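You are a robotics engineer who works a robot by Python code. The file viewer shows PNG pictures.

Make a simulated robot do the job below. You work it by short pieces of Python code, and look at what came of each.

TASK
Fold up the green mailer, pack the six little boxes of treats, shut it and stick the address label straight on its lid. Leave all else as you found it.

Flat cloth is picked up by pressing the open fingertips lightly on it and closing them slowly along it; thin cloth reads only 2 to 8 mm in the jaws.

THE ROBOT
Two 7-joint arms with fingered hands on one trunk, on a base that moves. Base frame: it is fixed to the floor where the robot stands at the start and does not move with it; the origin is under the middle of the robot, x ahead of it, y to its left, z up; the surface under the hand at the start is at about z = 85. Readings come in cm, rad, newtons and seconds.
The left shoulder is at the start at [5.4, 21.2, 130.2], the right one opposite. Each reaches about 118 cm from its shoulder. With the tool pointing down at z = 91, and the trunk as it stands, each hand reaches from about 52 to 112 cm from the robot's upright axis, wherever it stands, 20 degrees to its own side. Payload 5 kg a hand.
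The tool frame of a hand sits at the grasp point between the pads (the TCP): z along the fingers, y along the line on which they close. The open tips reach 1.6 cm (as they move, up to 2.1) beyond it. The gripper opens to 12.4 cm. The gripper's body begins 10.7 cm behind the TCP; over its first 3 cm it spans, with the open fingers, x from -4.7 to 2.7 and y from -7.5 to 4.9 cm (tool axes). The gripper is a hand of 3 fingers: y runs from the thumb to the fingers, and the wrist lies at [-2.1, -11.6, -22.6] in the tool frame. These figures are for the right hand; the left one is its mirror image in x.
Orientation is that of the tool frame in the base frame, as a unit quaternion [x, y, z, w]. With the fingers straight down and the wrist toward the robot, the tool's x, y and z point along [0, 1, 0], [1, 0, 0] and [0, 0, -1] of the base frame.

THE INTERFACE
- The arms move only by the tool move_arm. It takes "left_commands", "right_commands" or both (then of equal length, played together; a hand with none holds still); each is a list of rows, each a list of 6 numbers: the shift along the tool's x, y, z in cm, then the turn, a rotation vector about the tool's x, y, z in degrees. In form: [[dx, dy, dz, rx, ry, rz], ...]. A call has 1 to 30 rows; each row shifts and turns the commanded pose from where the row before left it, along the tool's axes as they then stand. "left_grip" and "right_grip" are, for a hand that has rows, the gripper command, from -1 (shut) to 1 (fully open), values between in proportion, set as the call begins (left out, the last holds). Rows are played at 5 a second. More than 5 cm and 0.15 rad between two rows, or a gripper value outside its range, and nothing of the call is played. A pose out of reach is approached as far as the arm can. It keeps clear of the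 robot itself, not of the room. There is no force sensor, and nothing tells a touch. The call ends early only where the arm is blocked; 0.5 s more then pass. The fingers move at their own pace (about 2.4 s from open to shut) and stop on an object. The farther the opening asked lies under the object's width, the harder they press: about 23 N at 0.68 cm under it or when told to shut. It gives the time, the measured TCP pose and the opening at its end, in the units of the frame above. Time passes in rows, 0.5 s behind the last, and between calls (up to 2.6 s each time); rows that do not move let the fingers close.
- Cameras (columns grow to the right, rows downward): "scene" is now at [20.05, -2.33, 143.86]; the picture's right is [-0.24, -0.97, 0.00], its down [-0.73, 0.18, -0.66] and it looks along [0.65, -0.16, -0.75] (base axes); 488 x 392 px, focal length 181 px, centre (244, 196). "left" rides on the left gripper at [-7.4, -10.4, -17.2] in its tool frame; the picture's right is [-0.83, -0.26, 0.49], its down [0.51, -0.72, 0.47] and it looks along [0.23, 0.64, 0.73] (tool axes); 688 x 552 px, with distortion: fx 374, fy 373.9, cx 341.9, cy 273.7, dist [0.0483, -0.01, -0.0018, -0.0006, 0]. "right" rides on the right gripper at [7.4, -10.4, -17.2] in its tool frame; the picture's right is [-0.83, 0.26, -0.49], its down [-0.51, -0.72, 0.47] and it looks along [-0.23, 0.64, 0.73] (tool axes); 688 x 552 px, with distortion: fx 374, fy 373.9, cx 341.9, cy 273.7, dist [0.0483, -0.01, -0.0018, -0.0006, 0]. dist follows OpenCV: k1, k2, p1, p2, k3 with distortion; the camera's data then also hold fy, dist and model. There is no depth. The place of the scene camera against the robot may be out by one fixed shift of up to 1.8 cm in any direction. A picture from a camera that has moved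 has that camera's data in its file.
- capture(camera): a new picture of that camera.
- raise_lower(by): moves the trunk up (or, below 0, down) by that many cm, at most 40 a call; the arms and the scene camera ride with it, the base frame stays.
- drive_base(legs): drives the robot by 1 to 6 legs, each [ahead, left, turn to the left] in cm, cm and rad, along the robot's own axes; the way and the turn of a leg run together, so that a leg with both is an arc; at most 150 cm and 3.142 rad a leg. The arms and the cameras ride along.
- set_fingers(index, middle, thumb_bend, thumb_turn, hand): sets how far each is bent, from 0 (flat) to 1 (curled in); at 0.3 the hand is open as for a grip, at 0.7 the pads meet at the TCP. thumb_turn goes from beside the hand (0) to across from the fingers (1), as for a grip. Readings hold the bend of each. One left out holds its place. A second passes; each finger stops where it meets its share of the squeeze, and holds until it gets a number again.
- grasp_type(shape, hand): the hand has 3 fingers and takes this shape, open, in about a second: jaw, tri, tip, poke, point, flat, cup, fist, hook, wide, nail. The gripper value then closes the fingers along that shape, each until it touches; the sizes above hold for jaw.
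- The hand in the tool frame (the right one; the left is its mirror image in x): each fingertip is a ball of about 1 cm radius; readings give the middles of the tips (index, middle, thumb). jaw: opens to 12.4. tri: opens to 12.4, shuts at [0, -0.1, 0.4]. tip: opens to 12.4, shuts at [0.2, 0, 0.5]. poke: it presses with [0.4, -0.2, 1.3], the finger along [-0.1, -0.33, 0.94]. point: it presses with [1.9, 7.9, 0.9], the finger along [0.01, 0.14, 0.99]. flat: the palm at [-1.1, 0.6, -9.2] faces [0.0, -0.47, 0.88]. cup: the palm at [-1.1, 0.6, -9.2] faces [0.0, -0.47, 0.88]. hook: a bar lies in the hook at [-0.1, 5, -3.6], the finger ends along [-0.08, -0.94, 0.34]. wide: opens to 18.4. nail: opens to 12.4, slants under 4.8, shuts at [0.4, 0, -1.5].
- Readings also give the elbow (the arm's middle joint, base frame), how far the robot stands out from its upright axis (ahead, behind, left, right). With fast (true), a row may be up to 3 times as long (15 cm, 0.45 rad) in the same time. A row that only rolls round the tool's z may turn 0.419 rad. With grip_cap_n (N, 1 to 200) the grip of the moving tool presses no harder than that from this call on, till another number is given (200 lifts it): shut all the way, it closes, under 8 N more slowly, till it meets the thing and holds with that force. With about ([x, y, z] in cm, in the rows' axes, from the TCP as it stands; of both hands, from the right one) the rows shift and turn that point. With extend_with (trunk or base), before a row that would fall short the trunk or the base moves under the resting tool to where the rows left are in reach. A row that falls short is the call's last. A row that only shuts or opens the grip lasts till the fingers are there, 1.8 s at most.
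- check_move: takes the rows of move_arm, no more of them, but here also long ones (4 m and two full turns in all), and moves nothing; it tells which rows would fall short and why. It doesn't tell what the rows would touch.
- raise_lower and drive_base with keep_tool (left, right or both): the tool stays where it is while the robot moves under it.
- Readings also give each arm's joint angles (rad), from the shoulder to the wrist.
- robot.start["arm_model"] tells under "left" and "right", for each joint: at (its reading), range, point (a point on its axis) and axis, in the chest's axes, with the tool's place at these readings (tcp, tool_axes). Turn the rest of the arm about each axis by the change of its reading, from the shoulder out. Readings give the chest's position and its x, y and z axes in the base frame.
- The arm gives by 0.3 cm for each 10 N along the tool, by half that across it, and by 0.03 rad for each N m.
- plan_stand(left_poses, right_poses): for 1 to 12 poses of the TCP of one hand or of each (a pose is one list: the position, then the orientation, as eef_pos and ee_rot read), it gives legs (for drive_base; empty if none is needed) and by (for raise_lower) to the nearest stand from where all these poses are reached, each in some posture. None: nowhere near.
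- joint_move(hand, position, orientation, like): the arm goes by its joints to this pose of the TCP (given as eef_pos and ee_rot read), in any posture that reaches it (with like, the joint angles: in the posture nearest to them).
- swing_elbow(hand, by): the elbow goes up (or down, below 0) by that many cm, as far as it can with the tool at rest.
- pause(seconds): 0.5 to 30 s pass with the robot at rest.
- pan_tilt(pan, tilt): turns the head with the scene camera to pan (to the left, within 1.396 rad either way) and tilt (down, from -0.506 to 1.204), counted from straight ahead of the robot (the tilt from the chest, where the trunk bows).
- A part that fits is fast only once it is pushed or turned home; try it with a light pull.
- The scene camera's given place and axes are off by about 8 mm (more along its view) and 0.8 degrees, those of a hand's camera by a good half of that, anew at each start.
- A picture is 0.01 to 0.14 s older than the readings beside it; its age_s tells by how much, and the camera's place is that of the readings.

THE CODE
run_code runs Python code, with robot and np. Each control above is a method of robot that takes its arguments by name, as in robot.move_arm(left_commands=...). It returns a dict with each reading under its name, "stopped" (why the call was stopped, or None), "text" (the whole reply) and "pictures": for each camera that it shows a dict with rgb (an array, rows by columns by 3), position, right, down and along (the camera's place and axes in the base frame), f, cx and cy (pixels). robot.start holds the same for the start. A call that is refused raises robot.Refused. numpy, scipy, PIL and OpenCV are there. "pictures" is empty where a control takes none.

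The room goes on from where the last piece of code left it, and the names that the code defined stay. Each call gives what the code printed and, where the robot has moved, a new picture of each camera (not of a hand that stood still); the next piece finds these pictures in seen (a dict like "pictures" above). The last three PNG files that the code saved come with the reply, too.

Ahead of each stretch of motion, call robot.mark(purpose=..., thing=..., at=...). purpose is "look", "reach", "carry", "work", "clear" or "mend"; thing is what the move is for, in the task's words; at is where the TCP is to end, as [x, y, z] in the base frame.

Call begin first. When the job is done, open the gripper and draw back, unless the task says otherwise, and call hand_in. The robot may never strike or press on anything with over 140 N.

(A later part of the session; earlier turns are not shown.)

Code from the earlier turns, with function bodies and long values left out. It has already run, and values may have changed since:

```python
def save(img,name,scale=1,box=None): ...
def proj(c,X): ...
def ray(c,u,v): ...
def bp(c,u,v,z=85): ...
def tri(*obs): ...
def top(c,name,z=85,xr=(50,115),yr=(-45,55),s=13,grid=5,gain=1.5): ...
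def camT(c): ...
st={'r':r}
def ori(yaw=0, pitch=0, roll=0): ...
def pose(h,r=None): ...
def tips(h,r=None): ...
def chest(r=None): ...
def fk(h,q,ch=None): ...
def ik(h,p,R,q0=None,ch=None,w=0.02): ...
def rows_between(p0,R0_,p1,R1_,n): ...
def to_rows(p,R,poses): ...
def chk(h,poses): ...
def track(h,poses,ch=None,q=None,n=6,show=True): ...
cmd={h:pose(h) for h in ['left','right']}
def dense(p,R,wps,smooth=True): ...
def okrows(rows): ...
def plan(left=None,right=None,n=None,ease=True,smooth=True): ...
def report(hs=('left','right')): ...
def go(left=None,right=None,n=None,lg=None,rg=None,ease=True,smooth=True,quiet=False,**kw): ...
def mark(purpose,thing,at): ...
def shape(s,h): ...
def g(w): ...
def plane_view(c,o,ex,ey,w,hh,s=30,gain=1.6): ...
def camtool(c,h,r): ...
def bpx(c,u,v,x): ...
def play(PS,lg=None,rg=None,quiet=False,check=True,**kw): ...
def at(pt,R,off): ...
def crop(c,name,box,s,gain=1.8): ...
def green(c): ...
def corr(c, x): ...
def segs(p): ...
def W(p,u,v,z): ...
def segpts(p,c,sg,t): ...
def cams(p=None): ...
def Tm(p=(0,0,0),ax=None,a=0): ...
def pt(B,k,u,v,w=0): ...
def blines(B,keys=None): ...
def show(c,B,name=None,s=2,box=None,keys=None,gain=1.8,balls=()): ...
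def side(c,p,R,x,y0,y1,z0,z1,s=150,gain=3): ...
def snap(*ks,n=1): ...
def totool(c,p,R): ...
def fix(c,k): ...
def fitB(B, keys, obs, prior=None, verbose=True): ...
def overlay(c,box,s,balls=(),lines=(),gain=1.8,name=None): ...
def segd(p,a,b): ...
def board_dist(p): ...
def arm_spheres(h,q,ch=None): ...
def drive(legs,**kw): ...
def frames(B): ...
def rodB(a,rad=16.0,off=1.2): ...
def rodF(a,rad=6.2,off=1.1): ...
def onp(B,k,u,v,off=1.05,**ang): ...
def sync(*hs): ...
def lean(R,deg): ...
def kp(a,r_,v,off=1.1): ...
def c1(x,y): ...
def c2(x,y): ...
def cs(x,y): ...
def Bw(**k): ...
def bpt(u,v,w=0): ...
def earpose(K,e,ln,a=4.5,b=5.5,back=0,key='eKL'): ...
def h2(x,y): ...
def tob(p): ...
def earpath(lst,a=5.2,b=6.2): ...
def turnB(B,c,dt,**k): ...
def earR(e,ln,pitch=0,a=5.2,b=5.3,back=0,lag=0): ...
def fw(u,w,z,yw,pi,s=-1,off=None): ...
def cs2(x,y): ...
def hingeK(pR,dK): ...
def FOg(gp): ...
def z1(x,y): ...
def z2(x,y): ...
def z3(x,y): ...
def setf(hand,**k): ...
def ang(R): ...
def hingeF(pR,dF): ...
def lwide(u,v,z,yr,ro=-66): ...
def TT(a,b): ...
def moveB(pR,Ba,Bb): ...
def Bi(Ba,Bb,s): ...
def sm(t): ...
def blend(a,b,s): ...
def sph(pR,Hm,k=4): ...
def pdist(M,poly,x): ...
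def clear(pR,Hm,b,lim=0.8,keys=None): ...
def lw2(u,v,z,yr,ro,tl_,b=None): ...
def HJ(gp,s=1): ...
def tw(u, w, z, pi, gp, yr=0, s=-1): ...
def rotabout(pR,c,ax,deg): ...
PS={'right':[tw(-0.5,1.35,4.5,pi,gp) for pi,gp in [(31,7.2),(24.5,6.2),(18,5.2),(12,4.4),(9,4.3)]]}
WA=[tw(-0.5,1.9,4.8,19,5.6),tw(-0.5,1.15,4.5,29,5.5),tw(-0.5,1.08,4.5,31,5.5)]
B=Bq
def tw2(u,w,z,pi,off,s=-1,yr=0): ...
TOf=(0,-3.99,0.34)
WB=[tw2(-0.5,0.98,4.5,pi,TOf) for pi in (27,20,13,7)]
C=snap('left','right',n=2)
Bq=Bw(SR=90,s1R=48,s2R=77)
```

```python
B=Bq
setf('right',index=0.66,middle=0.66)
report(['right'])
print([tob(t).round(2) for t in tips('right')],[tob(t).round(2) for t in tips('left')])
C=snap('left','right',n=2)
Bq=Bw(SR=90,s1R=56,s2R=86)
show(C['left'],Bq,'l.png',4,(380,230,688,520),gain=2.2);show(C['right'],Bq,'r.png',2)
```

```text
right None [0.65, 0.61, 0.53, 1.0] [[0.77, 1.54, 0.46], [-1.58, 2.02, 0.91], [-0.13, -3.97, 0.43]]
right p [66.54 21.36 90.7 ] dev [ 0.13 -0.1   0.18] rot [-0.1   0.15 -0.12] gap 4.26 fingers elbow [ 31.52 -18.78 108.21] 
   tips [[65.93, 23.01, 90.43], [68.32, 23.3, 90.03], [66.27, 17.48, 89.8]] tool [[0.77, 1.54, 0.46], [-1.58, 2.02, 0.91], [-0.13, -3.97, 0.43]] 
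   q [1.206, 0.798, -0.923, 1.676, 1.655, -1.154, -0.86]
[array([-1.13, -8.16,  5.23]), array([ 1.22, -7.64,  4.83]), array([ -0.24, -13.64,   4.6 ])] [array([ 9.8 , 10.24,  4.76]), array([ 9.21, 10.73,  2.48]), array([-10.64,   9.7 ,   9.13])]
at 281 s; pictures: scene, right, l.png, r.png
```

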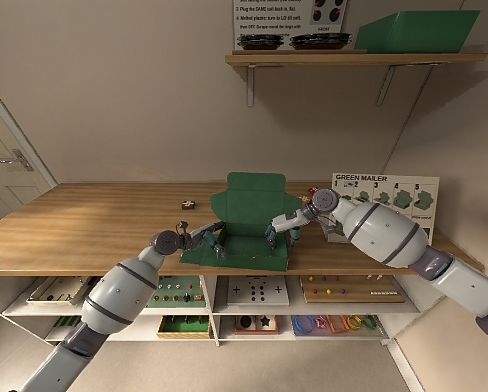

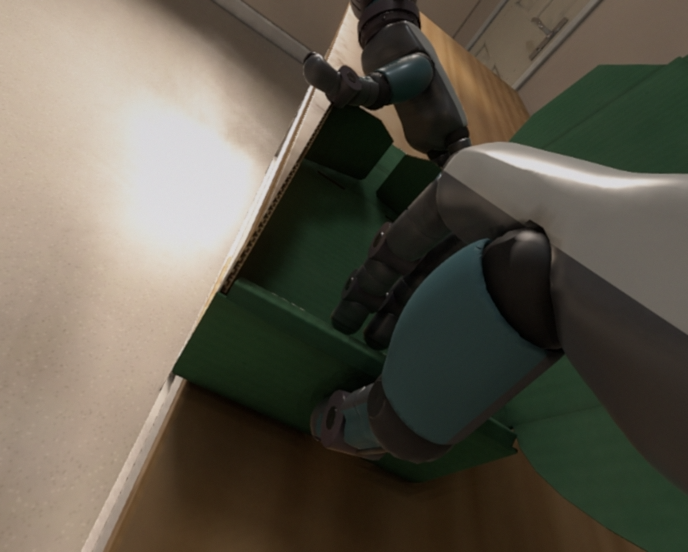

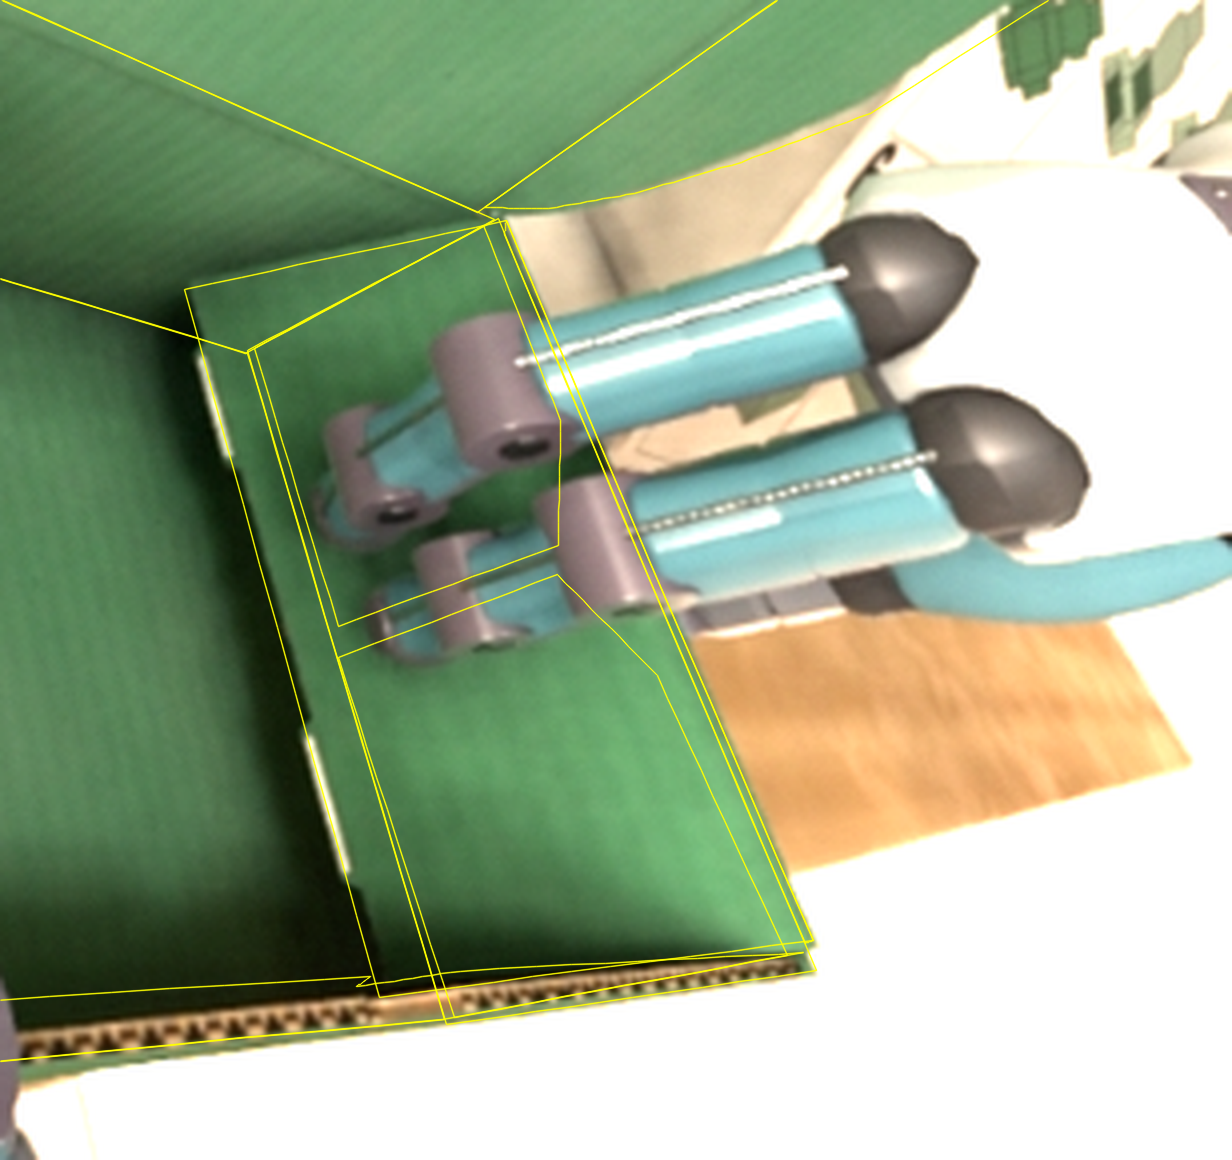

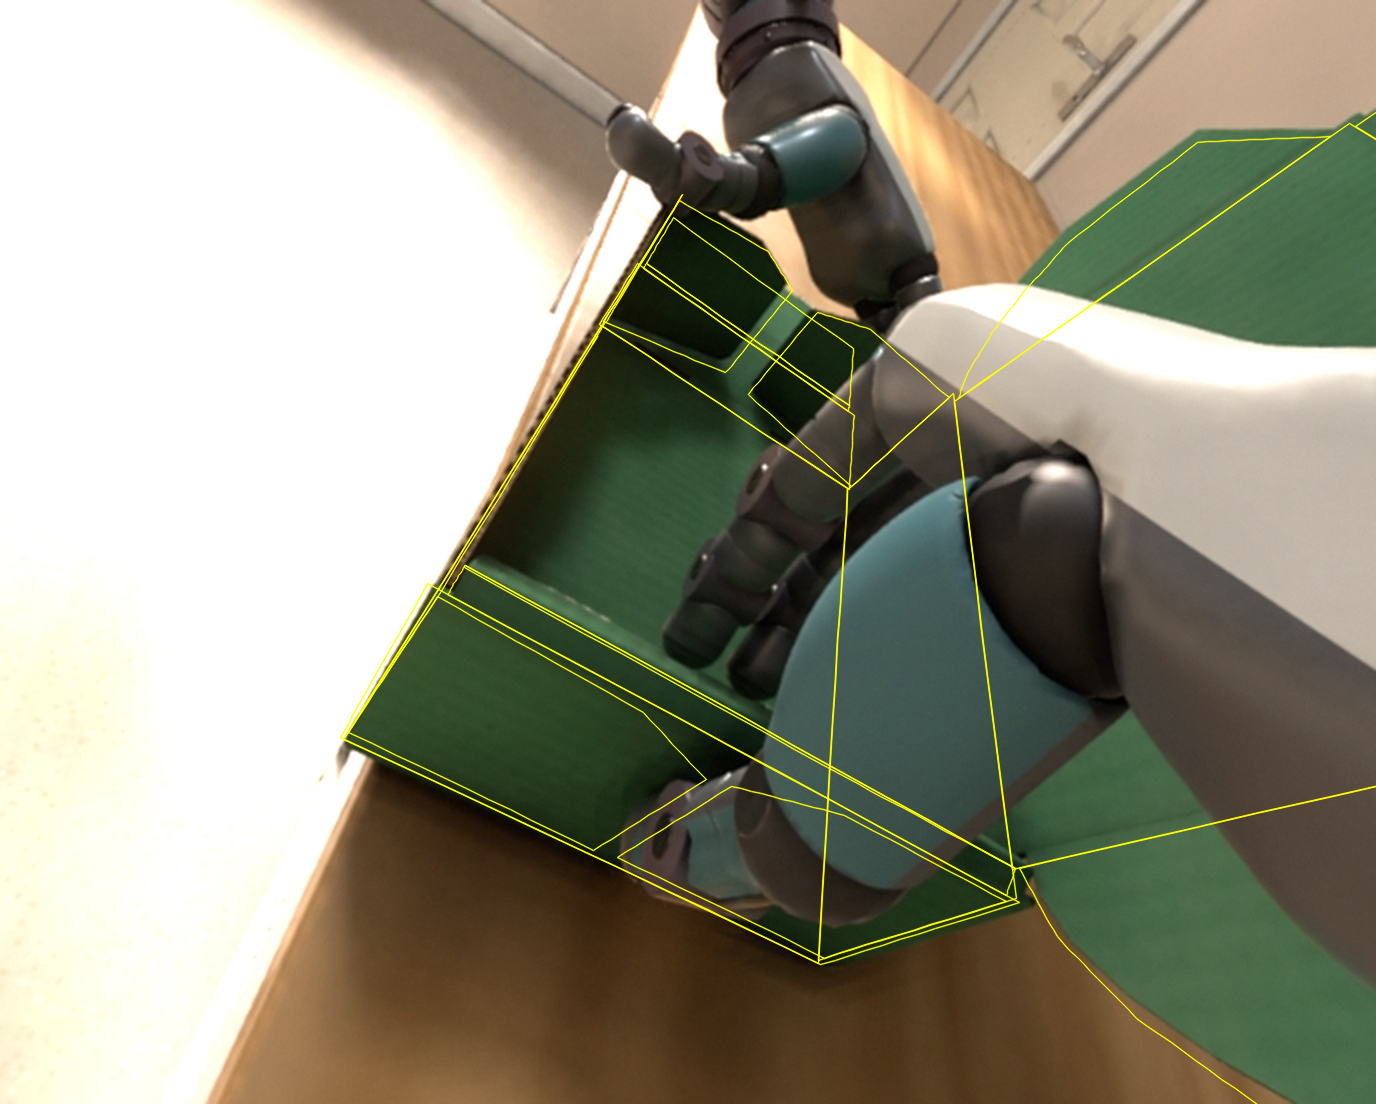

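```python
WB=[tw2(-0.5,1.0,3.6,2,TOf)]
go(right=WB,n=3,quiet=True)
setf('right',index=0.86,middle=0.86)
report(['right'])
print([tob(t).round(2) for t in tips('right')],[tob(t).round(2) for t in tips('left')])
C=snap('left','right',n=2)
Bq=Bw(SR=90,s1R=75,s2R=103)
show(C['left'],Bq,'l.png',4,(380,230,688,520),gain=2.2);show(C['right'],Bq,'r.png',2);crop(C['left'],'l2.png',(380,230,688,520),4,2.6)
```

```text
right None [0.73, 0.76, 0.57, 1.0] [[0.83, -0.07, 0.0], [-1.37, -0.82, -0.73], [-0.19, -4.05, 0.36]]
right p [66.4  21.43 89.5 ] dev [-0.01 -0.06  0.22] rot [-0.36  0.02  0.27] gap 2.67 fingers elbow [ 32.7  -17.85 108.27] 
   tips [[65.57, 21.44, 89.5], [67.68, 20.46, 90.21], [66.2, 17.39, 89.02]] tool [[0.83, -0.07, 0.0], [-1.37, -0.82, -0.73], [-0.19, -4.05, 0.36]] 
   q [1.236, 0.778, -0.967, 1.676, 1.576, -1.187, -0.812]
[array([-1.33, -9.76,  4.3 ]), array([  0.87, -10.52,   5.01]), array([ -0.29, -13.73,   3.82])] [array([ 9.81, 10.25,  4.76]), array([ 9.22, 10.74,  2.48]), array([-10.63,   9.71,   9.13])]
at 283 s; pictures: scene, right, l.png, r.png, l2.png
```

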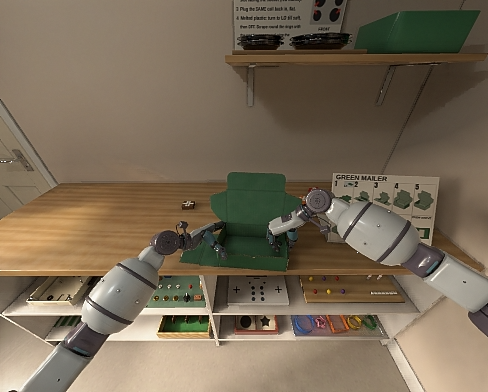

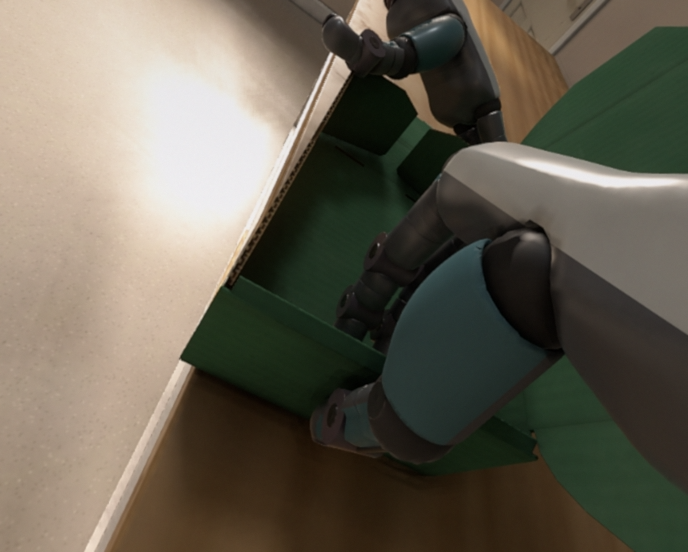

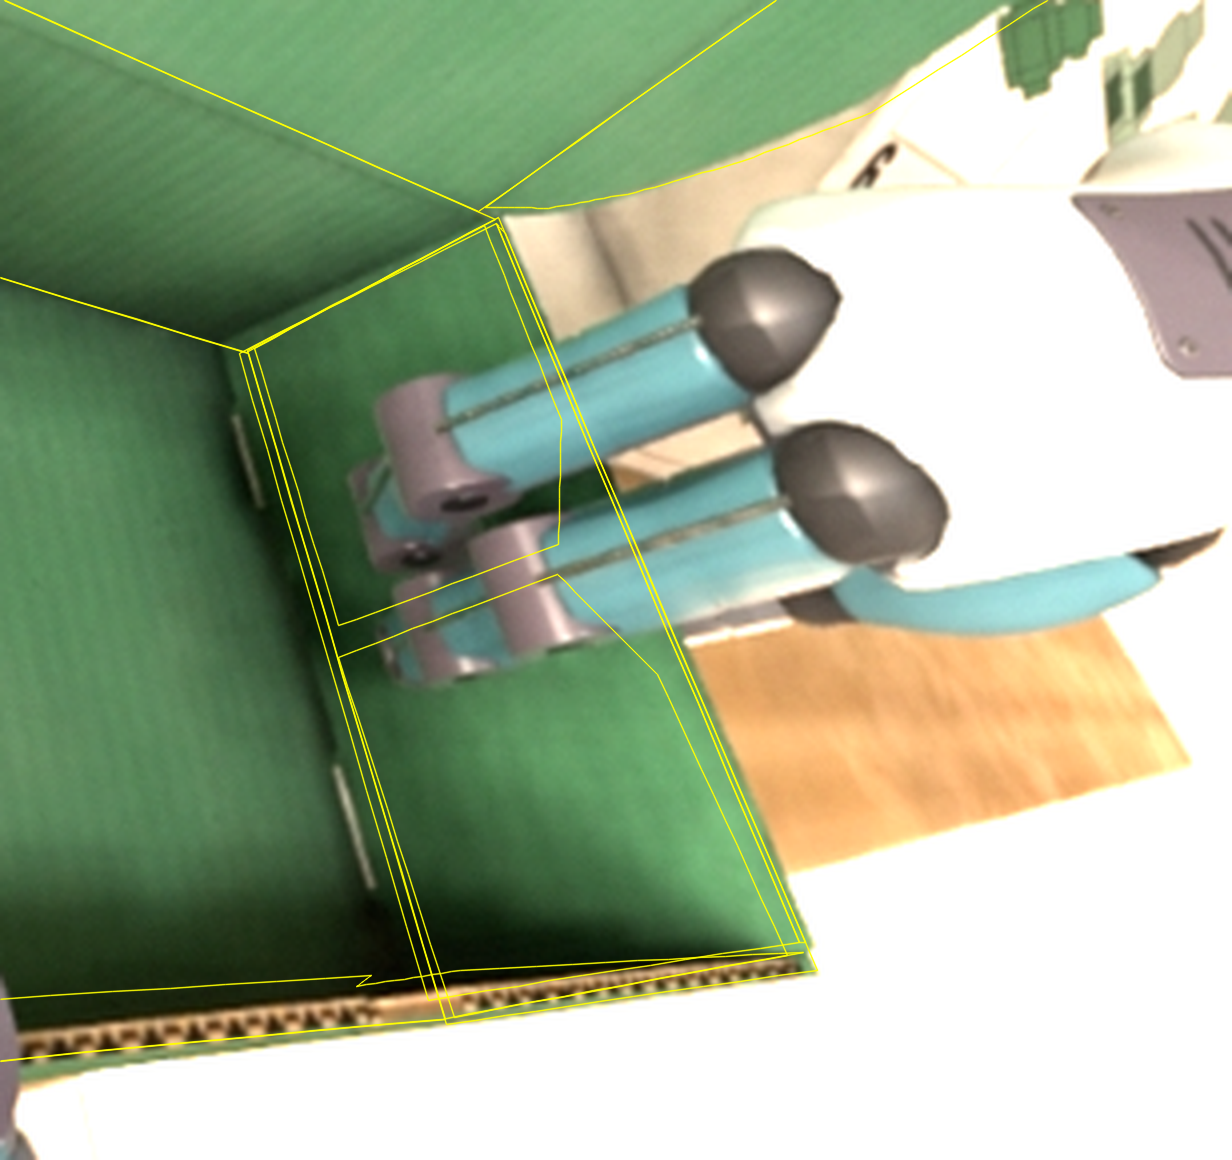

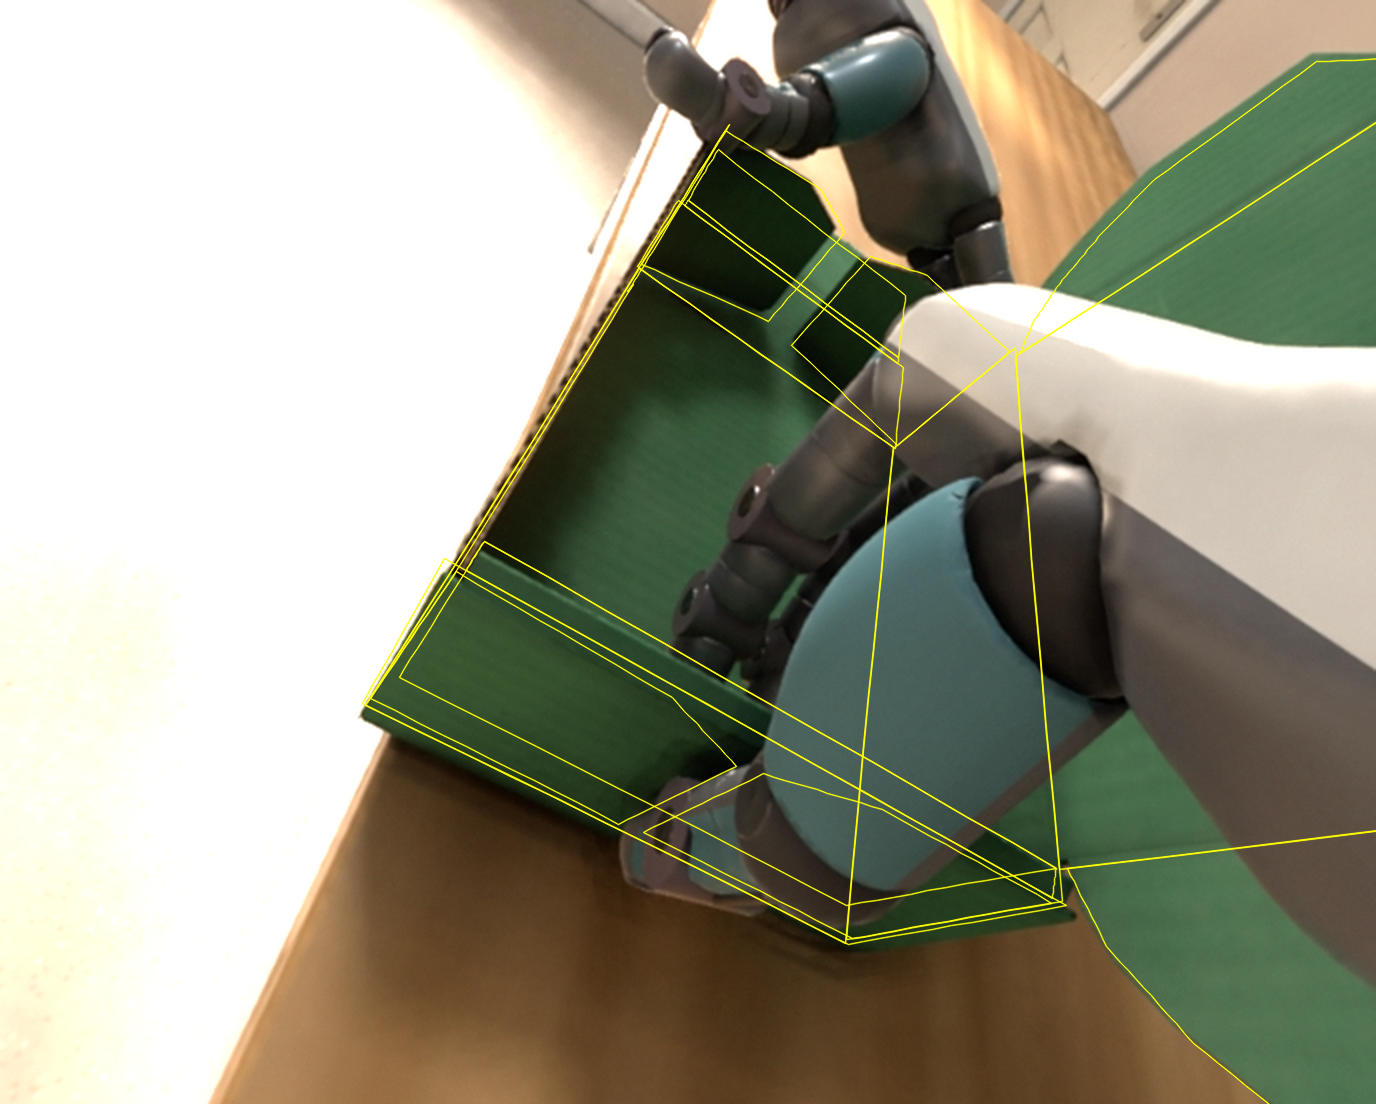

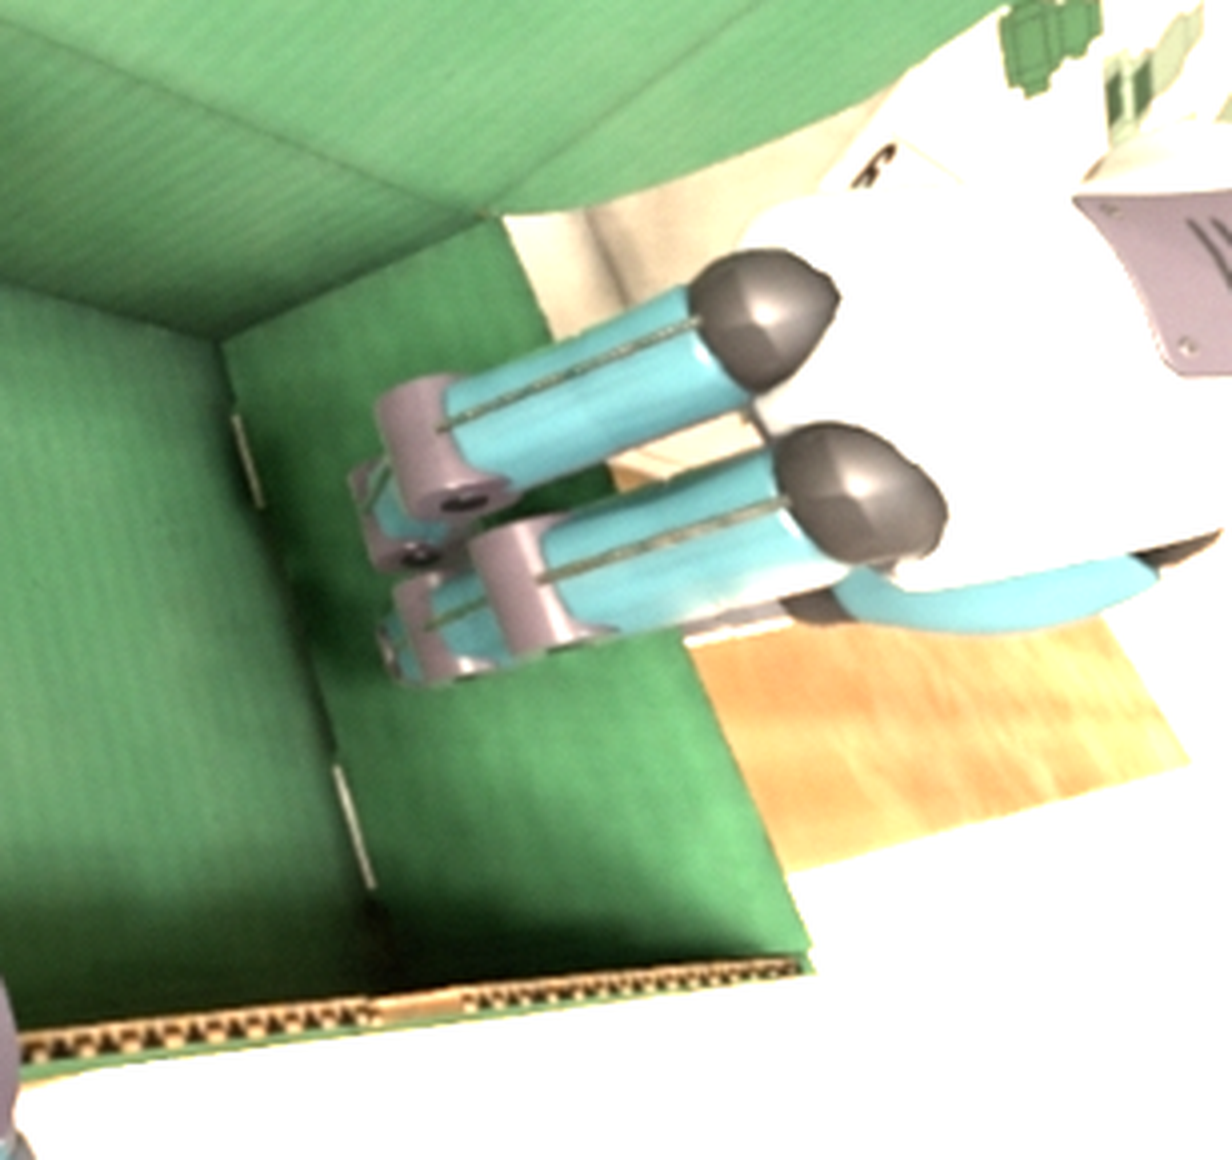

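```python
print(st['r']['text'][:1500])
cl,cr=C['left'],C['right']
def c4(x,y,o=(380,230),s=4): return (o[0]+x/s-0.5,o[1]+y/s-0.5)
for nm,q in [('back corner',(222,342)),('tab a',(237,416)),('tab b',(262,507)),('tab c',(338,767)),('tab d',(374,888))]:
    d=ray(cl,*c4(*q)); 
    print(nm,[tob(cl['position']+d*(85.2+z-cl['position'][2])/d[2]).round(2).tolist() for z in (0.1,0.4,0.7)])
crop(cl,'l2.png',(420,300,500,470),8,3.2)
```

```text
clock: 283.0
left_eef_pos: [76.94, 17.08, 90.55]
left_ee_rot: [0.655, 0.513, -0.502, 0.236]
left_finger_gap: 19.25
left_shape: fingers
left_bend: [0.13, 0.16, 0.0, 1.0]
left_fingertips: [[-0.87, 10.3, -1.94], [1.49, 10.21, -1.48], [-0.92, -10.61, -2.0]]
left_joint angles: [0.71, 0.541, -0.429, 1.735, 1.321, -0.88, 0.752]
left_elbow: [42.65, 69.45, 92.05]
right_eef_pos: [69.77, 0.35, 89.5]
right_ee_rot: [0.2, 0.98, 0.014, 0.003]
right_finger_gap: 2.67
right_shape: fingers
right_bend: [0.73, 0.76, 0.57, 1.0]
right_fingertips: [[0.83, -0.07, 0.0], [-1.37, -0.82, -0.73], [-0.19, -4.05, 0.36]]
right_joint angles: [1.236, 0.778, -0.967, 1.676, 1.576, -1.187, -0.812]
right_elbow: [25.77, -26.9, 108.27]
trunk travel left (down, up): [-49.0, 7.3]
robot x, y, heading: [8.01, 33.43, -0.295]
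stands out: [82.6, 26.0, 53.8, 62.2]
chest position: [11.46, 32.3, 130.78]
chest axes: [[0.8931, -0.2725, -0.3579], [0.2918, 0.9565, -0.0001], [0.3423, -0.1044, 0.9338]]
head pan, tilt: [-0.002, 0.6]
back corner [[8.13, -11.35, 0.1], [7.89, -10.89, 0.4], [7.65, -10.44, 0.7]]
tab a [[5.87, -11.08, 0.1], [5.66, -10.63, 0.4], [5.46, -10.18, 0.7]]
tab b [[3.34, -11.05, 0.1], [3.16, -10.61, 0.4], [2.99, -10.16, 0.7]]
tab c [[-2.97, -11.15, 0.1], [-3.06, -10.7, 0.4], [-3.14, -10.25, 0.7]]
tab d [[-5.52, -11.2, 0.1], [-5.57, -10.75, 0.4], [-5.62, -10.3, 0.7]]
at 283 s; pictures: l2.png
```

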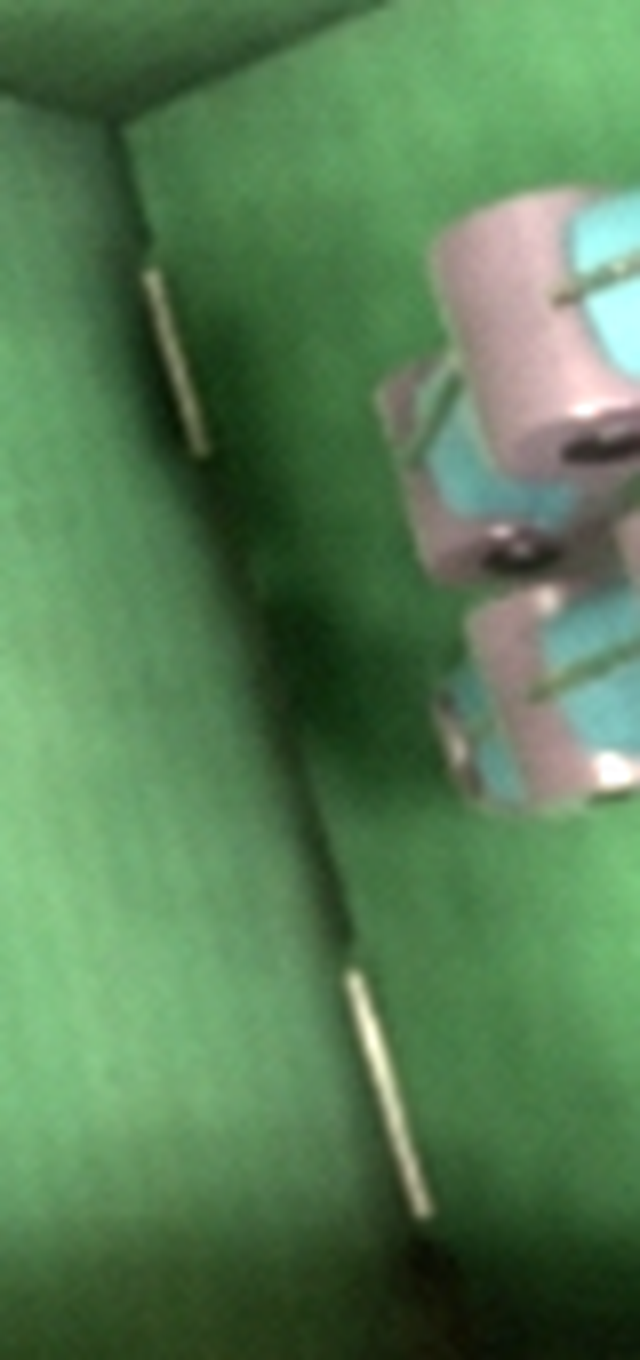

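```python
pR_,RR_=pose('right')
def onx(c,pR,px,x):
    d=pR[1].T@ray(c,*px); o=pR[1].T@(c['position']-pR[0]); return o+d*(x-o[0])/d[0]
for nm,q,x in [('IP',(668,835),1.05),('MCP',(815,835),0),('base',(900,700),0),('cmc',(1040,570),0.5),('iDIP',(690,605),1.8),('iPIP',(752,502),1.8)]:
    t_=onx(cr,(pR_,RR_),h2(*q),x); print(nm,t_.round(2),tob(pR_+RR_@t_).round(2))
crop(cr,'r2.png',(160,220,560,500),3,3.2)
crop(C['left'] ,'l2.png',(0,0,688,552),2,2.0)
Cs=snap('scene',n=3)['scene']; show(Cs,Bq,'s.png',10,(210,190,320,280),gain=2)
```

```text
IP [ 1.05 -5.05 -2.18] [ -1.53 -14.8    6.34]
MCP [ 0.   -5.33 -5.8 ] [ -0.48 -15.18   9.94]
base [ 0.   -3.34 -7.68] [ -0.49 -13.25  11.88]
cmc [  0.5   -2.7  -10.97] [ -0.99 -12.7   15.19]
iDIP [ 1.8   1.15 -1.21] [-2.31 -8.58  5.54]
iPIP [ 1.8   3.58 -3.31] [-2.32 -6.21  7.71]
at 283 s; pictures: r2.png, l2.png, s.png
```

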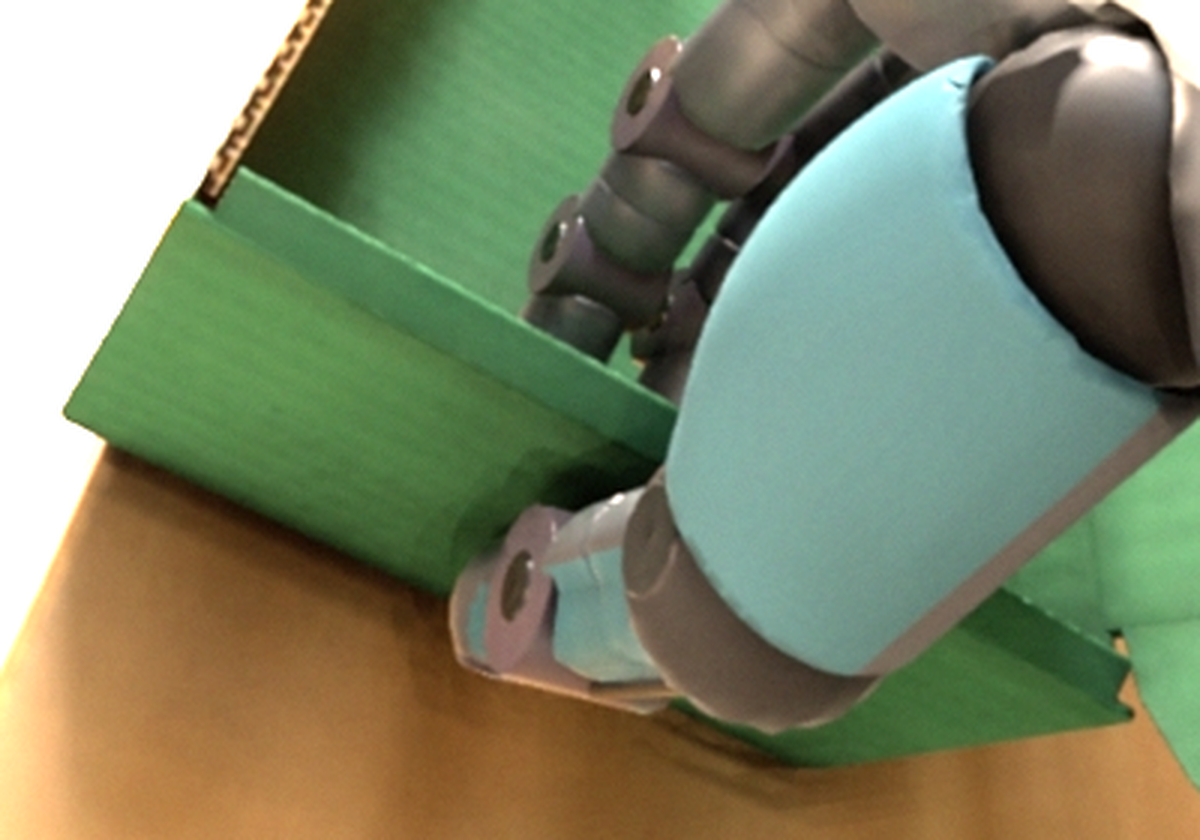

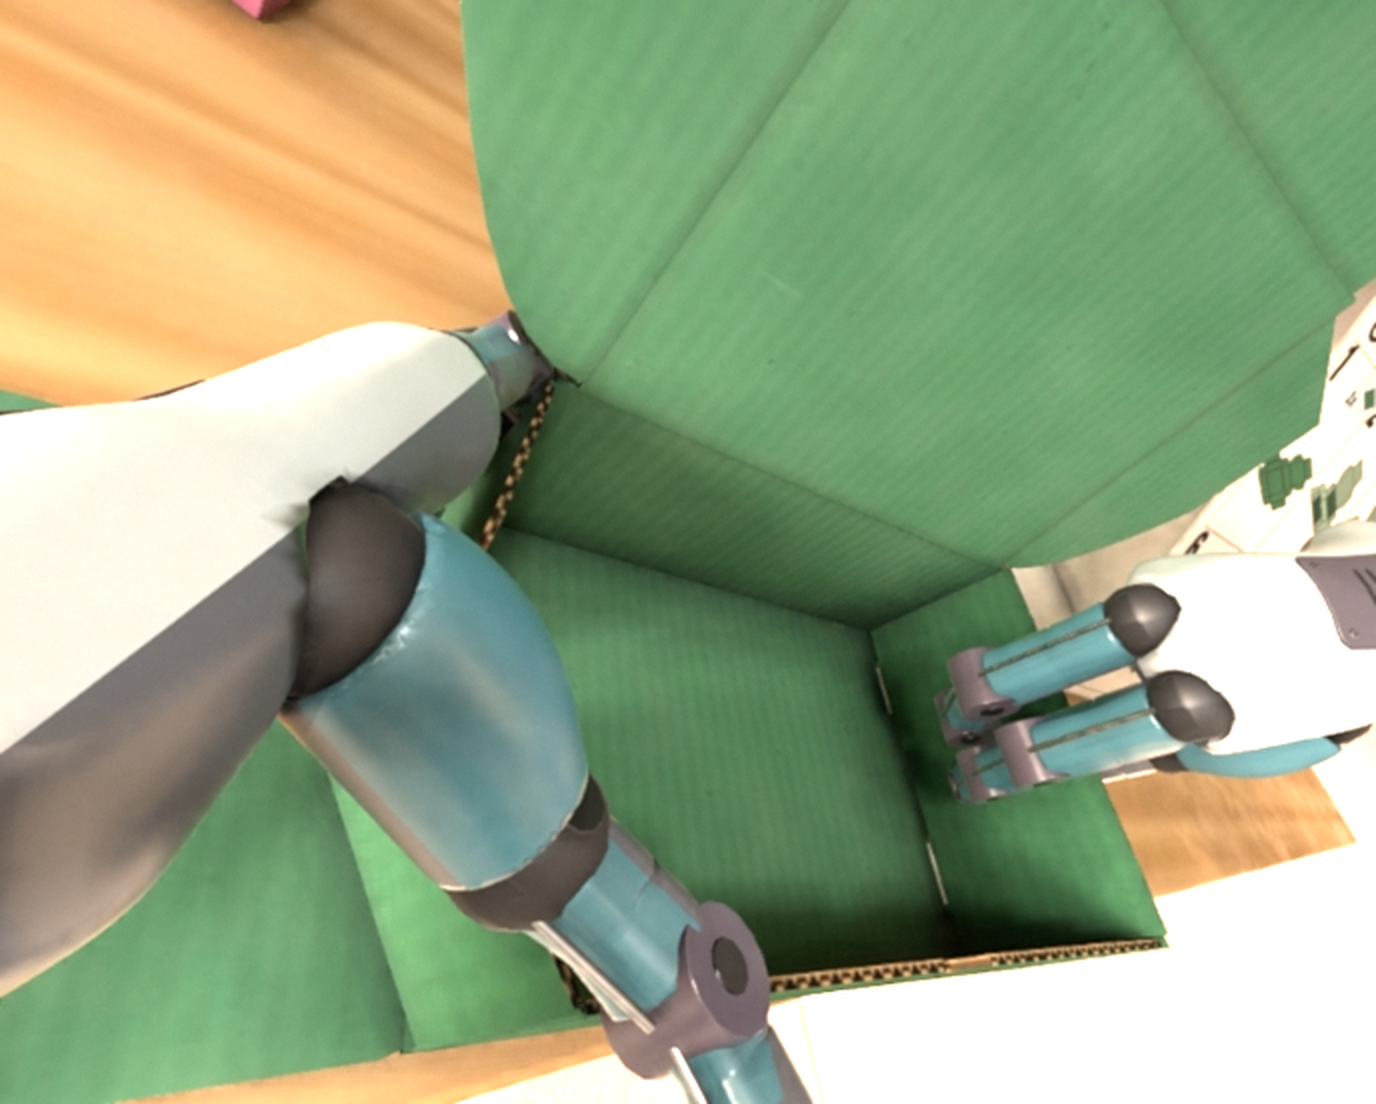

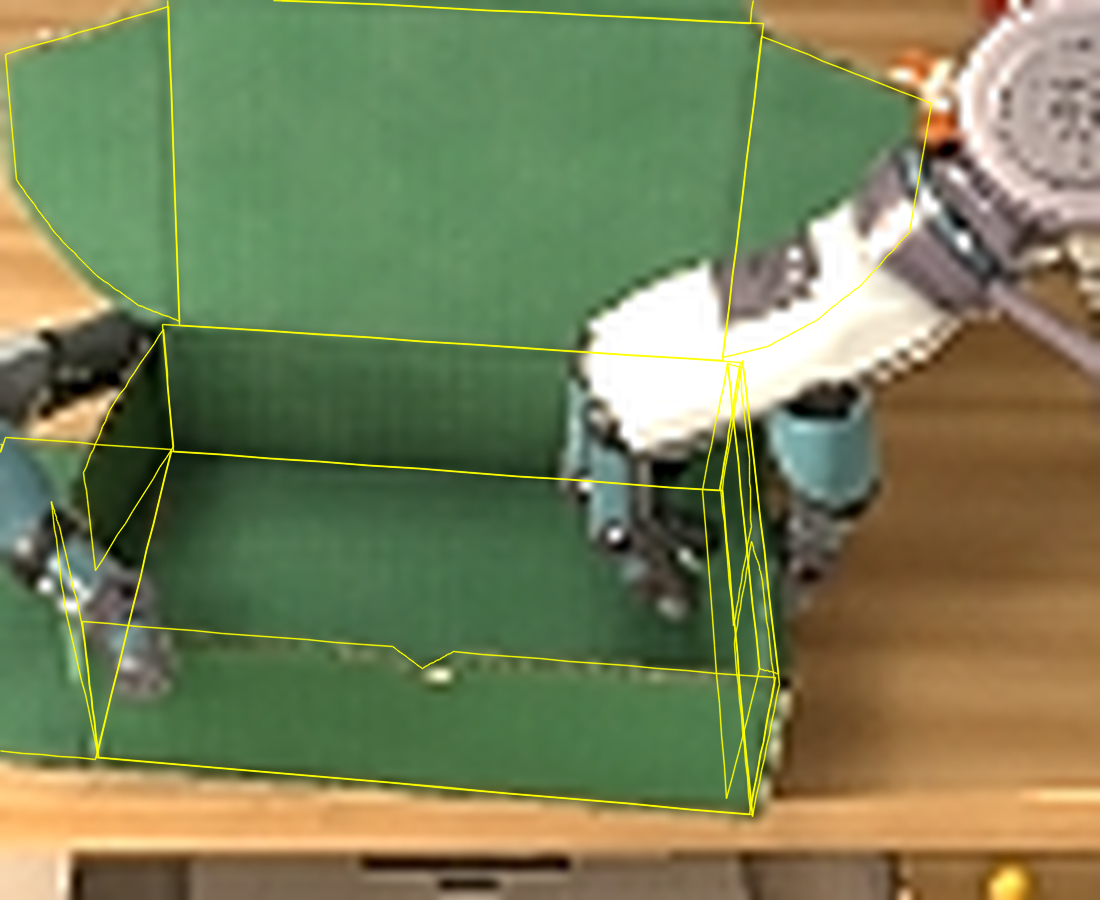

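```python
def cw(u,w,z,pi=0,s=-1,yr=0): return at(bpt(u,s*(12.6+w),z),ori(B['t']-s*90+yr,pi,0),(0,0,0.45))
go(right=[cw(-0.4,-1.25,1.6,0)],n=5,rg=g(2.6),ease=False)
print([tob(t).round(2) for t in tips('right')])
P_=cw(-0.4,-0.4,1.55,0)
PS={'right':[blend(cmd['right'],P_,min(1,(i+1)/4)) for i in range(8)]}
play(PS,rg=-1,grip_cap_n=200)
print([tob(t).round(2) for t in tips('right')],st['r']['right_bend'])
print([x for x in st['r']['text'].split('\n') if 'lick' in x or 'ound' in x or 'hear' in x], [k for k in st['r'] if not k.startswith(('left','right'))])
C=snap('left','right',n=2)
show(C['left'],Bq,'l.png',4,(380,230,688,520),gain=2.2);show(C['right'],Bq,'r.png',2);crop(C['left'],'l2.png',(380,230,688,520),4,2.6)
```

```text
rows 5
right p [66.28 19.73 87.27] dev [-0.06 -0.03  0.02] rot [-0.13  0.1   0.39] gap 2.28 jaw elbow [ 32.19 -18.46 107.85] 
   tips [[65.49, 20.1, 87.28], [67.57, 19.32, 87.88], [66.09, 15.68, 86.92]] tool [[0.82, 0.29, -0.01], [-1.33, -0.29, -0.61], [-0.19, -4.05, 0.36]] 
   q [1.222, 0.789, -0.977, 1.658, 1.557, -1.192, -0.833]
[array([ -1.28, -11.1 ,   2.08]), array([  0.88, -11.67,   2.68]), array([ -0.24, -15.44,   1.72])]
rows 8
right p [66.28 18.86 87.28] dev [ 0.03 -0.06  0.08] rot [-0.02  0.23  0.39] gap 0.64 jaw elbow [ 31.79 -18.9  107.98] 
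   tips [[65.63, 19.67, 86.82], [67.94, 19.46, 87.0], [66.16, 17.11, 86.93]] tool [[0.72, 0.74, 0.46], [-1.6, 0.75, 0.27], [-0.05, -1.76, 0.35]] 
   q [1.215, 0.799, -0.97, 1.656, 1.567, -1.192, -0.848]
[array([ -1.09, -11.52,   1.62]), array([  1.23, -11.49,   1.8 ]), array([ -0.31, -14.01,   1.73])] [0.71, 0.71, 0.65, 1.0]
[] ['stopped', 'text', 'clock', 'trunk travel left (down, up)', 'robot x, y, heading', 'stands out', 'chest position', 'chest axes', 'head pan, tilt', 'pictures']
at 286 s; pictures: scene, right, l.png, r.png, l2.png
```

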